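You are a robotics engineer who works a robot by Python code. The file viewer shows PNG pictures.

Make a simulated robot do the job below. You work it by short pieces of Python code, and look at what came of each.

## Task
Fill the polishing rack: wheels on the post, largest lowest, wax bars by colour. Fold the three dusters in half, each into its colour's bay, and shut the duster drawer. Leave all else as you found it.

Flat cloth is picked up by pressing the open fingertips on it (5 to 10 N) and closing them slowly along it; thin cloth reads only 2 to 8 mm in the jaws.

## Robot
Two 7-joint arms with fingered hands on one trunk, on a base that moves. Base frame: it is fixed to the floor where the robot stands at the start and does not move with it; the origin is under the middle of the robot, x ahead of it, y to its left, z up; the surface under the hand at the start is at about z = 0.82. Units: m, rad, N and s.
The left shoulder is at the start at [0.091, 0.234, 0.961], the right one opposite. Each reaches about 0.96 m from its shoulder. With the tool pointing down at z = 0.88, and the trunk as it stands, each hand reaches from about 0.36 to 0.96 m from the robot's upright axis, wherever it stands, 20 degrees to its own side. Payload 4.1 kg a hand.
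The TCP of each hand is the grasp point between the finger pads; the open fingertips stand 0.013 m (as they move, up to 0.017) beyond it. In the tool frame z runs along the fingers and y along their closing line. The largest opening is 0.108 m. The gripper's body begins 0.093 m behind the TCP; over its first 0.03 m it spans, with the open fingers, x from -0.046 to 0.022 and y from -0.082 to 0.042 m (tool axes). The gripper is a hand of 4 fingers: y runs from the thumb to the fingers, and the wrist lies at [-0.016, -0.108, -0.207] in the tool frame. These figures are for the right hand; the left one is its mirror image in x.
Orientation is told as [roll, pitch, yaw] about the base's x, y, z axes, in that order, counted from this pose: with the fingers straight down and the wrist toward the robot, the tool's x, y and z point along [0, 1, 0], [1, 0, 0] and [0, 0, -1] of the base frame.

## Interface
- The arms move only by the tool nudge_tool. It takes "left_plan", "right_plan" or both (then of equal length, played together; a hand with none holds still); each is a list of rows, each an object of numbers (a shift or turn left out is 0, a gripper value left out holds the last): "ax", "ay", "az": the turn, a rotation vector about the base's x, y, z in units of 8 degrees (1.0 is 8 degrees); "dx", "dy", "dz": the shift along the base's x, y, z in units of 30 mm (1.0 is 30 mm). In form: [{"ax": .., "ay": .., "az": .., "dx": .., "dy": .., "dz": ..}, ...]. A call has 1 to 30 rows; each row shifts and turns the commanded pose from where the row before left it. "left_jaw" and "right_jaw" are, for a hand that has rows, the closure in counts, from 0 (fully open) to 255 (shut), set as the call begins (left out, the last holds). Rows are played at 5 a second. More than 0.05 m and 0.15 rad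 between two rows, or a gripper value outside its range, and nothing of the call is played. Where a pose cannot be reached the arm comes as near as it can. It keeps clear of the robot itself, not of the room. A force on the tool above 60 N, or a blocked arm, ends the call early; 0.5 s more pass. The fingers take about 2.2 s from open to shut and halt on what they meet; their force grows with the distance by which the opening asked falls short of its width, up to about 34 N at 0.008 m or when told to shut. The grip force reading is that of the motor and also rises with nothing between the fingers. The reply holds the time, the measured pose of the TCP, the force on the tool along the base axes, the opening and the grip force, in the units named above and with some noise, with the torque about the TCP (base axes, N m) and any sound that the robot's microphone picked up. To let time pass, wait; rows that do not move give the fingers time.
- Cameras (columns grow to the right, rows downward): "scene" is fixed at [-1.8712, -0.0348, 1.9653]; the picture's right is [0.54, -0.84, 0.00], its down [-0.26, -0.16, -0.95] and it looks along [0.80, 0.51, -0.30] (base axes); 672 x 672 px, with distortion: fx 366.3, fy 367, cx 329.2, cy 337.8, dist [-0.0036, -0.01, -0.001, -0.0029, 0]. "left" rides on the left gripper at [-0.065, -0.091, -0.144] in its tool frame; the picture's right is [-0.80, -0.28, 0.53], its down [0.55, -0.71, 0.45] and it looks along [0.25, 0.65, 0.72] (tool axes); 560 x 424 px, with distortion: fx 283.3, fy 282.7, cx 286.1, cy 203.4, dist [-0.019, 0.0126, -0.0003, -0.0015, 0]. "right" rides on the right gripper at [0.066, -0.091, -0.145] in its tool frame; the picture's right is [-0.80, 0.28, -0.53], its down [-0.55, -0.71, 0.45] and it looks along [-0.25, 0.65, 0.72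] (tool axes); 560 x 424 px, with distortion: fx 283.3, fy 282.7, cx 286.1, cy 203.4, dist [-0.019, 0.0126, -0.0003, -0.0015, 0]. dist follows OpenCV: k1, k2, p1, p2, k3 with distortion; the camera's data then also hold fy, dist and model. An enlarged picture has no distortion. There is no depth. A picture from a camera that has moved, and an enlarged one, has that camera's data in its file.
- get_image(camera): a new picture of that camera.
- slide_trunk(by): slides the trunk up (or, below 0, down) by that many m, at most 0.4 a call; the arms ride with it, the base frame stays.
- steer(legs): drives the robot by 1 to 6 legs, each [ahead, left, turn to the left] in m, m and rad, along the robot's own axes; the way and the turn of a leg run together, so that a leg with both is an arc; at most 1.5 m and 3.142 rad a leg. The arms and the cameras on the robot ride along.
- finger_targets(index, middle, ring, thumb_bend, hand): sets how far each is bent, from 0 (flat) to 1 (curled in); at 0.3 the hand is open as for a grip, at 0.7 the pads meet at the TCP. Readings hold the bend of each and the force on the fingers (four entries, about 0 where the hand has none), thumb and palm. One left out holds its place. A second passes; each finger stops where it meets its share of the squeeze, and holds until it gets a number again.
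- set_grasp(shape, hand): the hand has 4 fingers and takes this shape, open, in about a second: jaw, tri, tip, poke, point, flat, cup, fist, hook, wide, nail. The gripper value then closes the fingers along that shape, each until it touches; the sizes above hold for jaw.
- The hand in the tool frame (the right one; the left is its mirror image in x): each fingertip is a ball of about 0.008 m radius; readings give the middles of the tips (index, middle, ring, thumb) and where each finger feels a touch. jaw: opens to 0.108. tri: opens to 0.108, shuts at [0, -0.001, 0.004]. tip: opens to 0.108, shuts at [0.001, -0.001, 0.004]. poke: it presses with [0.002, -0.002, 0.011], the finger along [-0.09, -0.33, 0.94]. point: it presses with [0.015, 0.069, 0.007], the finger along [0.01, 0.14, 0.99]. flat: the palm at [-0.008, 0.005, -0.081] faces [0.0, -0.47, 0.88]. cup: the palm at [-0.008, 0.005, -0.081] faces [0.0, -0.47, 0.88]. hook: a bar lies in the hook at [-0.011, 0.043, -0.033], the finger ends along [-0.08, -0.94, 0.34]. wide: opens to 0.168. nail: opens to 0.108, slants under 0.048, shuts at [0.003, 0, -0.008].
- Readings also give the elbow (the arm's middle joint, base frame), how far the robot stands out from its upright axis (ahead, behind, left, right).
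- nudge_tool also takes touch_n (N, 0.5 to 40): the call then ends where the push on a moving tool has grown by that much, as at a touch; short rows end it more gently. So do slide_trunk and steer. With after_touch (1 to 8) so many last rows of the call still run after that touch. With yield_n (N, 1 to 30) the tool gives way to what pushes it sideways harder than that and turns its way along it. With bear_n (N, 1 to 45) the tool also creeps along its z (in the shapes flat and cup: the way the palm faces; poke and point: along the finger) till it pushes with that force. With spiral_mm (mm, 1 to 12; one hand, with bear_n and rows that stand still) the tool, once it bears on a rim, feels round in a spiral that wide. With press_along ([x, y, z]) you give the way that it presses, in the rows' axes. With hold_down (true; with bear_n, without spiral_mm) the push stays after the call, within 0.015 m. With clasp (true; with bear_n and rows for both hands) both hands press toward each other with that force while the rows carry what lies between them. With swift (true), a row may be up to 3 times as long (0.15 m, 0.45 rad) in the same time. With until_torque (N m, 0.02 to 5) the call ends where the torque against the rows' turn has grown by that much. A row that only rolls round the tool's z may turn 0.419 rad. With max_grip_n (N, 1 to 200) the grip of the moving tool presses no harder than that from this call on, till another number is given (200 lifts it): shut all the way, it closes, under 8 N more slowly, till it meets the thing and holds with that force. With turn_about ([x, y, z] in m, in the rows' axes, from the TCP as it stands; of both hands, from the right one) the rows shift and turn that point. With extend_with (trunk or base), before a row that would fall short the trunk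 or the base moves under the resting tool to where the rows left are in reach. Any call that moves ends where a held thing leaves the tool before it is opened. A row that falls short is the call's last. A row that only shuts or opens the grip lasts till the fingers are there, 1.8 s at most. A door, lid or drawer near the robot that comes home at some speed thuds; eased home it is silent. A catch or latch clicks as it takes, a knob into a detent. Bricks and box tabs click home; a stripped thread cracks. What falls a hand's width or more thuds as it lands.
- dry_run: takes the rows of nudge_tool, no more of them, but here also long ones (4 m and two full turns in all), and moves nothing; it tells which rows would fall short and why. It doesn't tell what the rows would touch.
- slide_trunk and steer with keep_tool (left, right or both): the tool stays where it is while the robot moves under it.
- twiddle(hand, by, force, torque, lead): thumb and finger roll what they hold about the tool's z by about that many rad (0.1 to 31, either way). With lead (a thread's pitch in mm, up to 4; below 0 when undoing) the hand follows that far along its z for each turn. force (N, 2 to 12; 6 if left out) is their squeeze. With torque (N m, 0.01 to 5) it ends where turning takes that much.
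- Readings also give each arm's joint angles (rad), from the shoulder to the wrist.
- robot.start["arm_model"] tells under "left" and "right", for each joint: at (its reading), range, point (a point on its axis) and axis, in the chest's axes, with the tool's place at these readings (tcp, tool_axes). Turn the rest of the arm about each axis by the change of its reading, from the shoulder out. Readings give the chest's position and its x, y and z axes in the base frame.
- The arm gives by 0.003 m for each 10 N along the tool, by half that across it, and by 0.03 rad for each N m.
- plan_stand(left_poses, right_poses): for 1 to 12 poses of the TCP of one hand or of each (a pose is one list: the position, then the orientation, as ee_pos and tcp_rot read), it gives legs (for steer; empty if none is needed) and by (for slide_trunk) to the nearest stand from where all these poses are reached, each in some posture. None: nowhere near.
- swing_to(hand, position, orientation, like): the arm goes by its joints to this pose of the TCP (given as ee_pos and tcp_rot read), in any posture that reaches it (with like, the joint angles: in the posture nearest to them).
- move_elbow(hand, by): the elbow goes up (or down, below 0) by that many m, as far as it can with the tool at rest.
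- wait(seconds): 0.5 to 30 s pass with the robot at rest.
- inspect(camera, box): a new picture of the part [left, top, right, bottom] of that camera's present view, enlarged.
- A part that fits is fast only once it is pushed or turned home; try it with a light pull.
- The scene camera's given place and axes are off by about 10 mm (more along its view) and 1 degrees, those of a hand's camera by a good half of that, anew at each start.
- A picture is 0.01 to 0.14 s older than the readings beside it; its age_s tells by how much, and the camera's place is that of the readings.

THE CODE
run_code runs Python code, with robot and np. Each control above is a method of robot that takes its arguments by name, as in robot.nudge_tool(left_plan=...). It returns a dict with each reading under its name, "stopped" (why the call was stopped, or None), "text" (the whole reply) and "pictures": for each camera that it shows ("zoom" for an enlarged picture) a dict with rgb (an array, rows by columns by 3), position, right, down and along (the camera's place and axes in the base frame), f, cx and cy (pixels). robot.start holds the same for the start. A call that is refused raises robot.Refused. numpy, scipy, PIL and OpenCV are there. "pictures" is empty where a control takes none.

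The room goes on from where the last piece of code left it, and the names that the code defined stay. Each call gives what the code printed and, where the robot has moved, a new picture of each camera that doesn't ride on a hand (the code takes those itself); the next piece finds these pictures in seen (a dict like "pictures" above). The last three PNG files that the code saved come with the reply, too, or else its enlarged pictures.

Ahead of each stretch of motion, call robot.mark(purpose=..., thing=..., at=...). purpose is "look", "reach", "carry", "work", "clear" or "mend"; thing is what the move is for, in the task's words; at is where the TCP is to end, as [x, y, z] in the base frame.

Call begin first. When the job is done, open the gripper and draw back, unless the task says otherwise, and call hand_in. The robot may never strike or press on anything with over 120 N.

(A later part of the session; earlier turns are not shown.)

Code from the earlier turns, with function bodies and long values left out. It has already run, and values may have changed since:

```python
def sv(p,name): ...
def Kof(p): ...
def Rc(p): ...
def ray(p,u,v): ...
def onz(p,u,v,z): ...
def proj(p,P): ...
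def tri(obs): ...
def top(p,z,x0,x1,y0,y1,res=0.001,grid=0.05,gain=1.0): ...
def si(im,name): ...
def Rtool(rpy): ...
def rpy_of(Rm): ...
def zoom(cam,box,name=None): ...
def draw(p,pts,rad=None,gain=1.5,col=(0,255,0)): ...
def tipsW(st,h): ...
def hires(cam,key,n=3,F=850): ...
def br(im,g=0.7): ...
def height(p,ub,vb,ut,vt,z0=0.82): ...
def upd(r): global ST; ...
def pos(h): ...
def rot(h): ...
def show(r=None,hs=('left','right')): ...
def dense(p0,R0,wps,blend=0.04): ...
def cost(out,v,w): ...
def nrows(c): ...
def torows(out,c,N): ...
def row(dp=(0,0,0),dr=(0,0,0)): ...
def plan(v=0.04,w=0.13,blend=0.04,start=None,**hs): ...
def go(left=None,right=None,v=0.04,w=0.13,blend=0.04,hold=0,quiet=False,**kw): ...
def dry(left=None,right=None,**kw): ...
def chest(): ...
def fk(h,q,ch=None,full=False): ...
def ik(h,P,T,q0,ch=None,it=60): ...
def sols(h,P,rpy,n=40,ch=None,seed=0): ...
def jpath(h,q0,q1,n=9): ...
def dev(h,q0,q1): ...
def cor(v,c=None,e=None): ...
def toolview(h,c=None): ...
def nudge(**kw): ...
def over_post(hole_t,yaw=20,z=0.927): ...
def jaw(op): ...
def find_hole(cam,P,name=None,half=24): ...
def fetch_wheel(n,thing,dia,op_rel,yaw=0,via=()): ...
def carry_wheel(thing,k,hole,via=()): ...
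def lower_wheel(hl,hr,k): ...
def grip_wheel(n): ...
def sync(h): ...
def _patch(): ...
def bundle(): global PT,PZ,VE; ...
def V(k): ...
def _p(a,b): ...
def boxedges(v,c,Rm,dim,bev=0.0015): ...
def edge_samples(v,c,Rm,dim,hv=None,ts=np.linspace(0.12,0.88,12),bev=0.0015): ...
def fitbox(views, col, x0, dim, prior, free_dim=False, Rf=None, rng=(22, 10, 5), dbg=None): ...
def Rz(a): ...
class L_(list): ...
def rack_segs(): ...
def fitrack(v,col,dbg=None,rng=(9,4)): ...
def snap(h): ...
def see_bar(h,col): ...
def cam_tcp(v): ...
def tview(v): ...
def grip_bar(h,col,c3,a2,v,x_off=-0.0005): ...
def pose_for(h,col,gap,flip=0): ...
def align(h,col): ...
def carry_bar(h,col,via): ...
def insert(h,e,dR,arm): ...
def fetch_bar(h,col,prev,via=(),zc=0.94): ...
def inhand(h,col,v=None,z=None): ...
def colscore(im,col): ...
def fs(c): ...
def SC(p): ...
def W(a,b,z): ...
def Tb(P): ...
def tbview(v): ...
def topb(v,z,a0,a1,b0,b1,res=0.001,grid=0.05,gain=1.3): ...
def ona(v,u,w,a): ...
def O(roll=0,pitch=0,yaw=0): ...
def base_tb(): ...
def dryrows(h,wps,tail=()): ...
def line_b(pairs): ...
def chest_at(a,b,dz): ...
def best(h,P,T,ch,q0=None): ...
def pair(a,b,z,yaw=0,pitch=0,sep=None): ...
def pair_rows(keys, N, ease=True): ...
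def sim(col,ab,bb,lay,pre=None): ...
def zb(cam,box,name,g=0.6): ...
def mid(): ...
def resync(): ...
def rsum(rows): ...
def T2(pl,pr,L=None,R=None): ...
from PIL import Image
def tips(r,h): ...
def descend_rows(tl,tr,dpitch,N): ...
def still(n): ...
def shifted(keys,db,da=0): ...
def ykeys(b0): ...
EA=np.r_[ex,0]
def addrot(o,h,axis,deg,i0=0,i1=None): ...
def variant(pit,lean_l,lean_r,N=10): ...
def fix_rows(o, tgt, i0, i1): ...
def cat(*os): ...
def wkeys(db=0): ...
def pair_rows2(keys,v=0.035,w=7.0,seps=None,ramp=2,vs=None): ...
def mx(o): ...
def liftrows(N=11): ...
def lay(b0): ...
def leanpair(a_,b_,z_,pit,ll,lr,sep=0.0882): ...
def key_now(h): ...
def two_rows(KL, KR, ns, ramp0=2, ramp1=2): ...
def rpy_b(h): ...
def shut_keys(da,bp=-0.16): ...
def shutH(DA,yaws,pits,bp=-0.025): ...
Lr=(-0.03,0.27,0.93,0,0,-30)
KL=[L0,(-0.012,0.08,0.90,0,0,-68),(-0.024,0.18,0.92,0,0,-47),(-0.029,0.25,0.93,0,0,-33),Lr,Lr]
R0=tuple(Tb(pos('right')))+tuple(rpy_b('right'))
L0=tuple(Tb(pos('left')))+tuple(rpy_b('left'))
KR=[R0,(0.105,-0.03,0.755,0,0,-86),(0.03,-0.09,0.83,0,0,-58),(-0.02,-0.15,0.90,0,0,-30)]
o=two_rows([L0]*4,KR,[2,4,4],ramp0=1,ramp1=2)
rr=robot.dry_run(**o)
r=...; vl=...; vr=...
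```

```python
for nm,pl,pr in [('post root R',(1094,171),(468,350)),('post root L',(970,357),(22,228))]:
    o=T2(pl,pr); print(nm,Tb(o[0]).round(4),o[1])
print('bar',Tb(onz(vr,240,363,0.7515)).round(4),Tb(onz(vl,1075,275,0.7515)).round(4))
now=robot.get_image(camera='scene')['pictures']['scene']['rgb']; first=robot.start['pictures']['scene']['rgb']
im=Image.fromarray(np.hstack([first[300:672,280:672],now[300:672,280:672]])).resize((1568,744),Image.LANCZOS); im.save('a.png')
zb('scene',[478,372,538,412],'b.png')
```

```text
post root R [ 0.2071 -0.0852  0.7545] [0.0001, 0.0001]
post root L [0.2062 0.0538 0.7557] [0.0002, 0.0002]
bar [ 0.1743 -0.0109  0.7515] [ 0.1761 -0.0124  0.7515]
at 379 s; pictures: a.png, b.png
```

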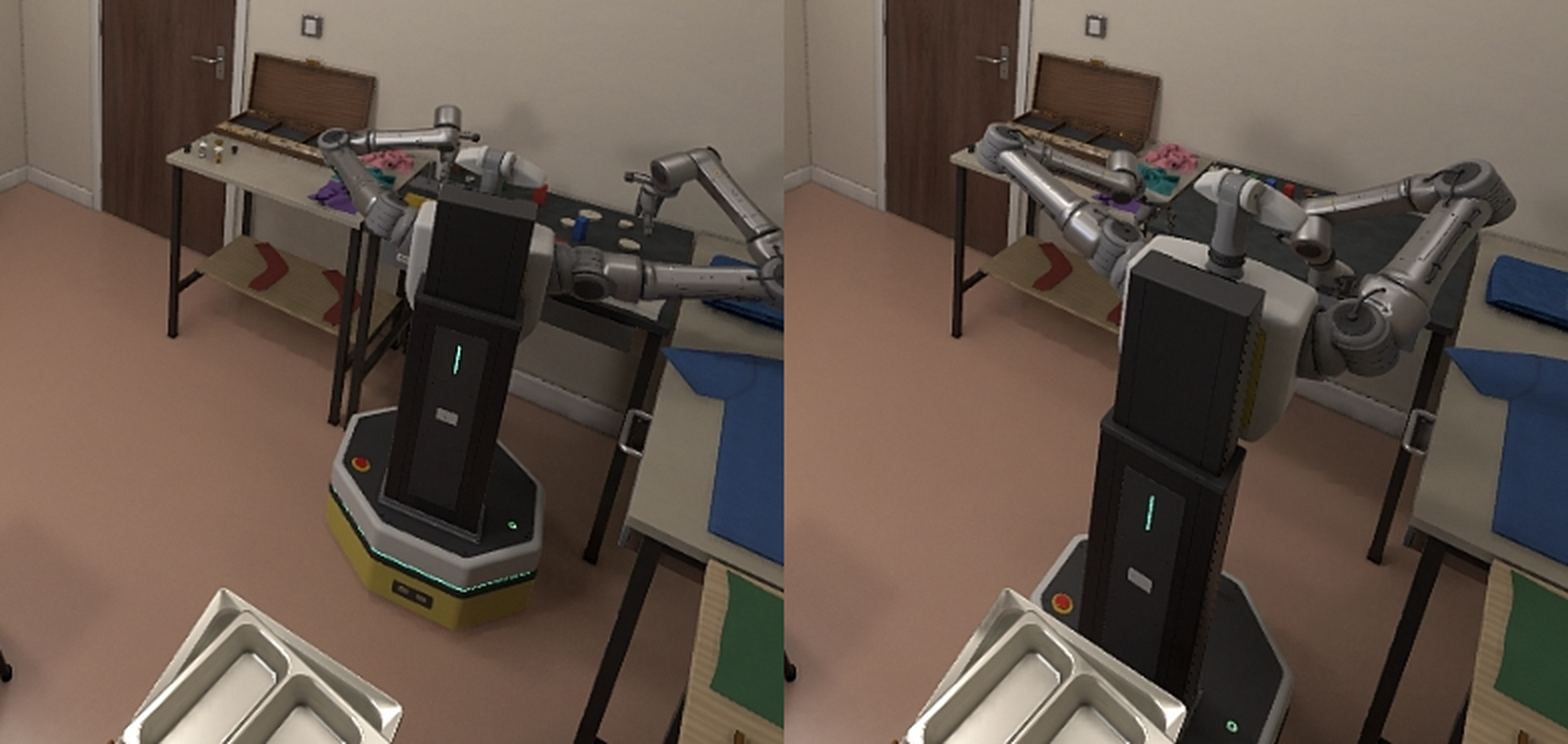

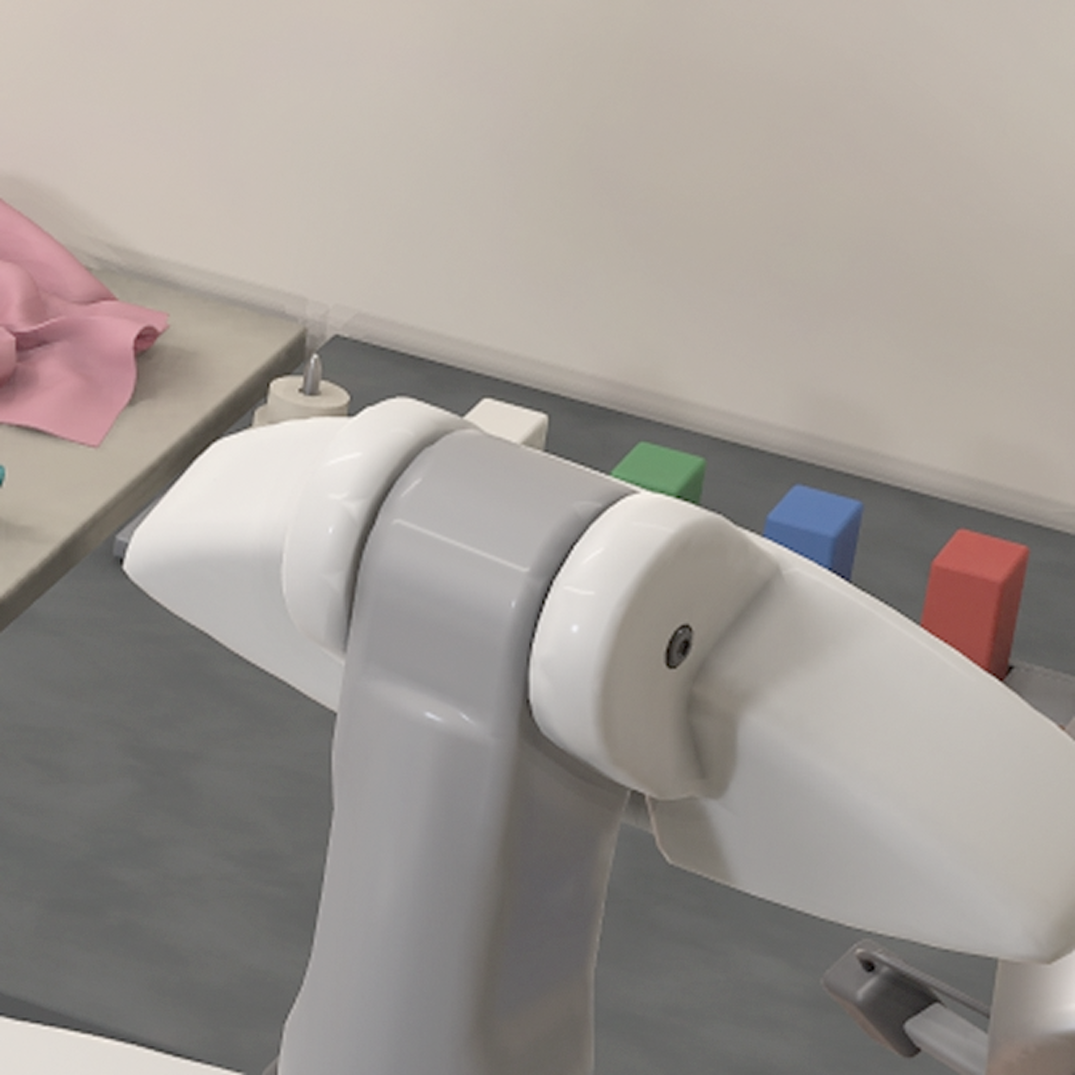

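Request:
hand_in()

```text
Handed in.
```

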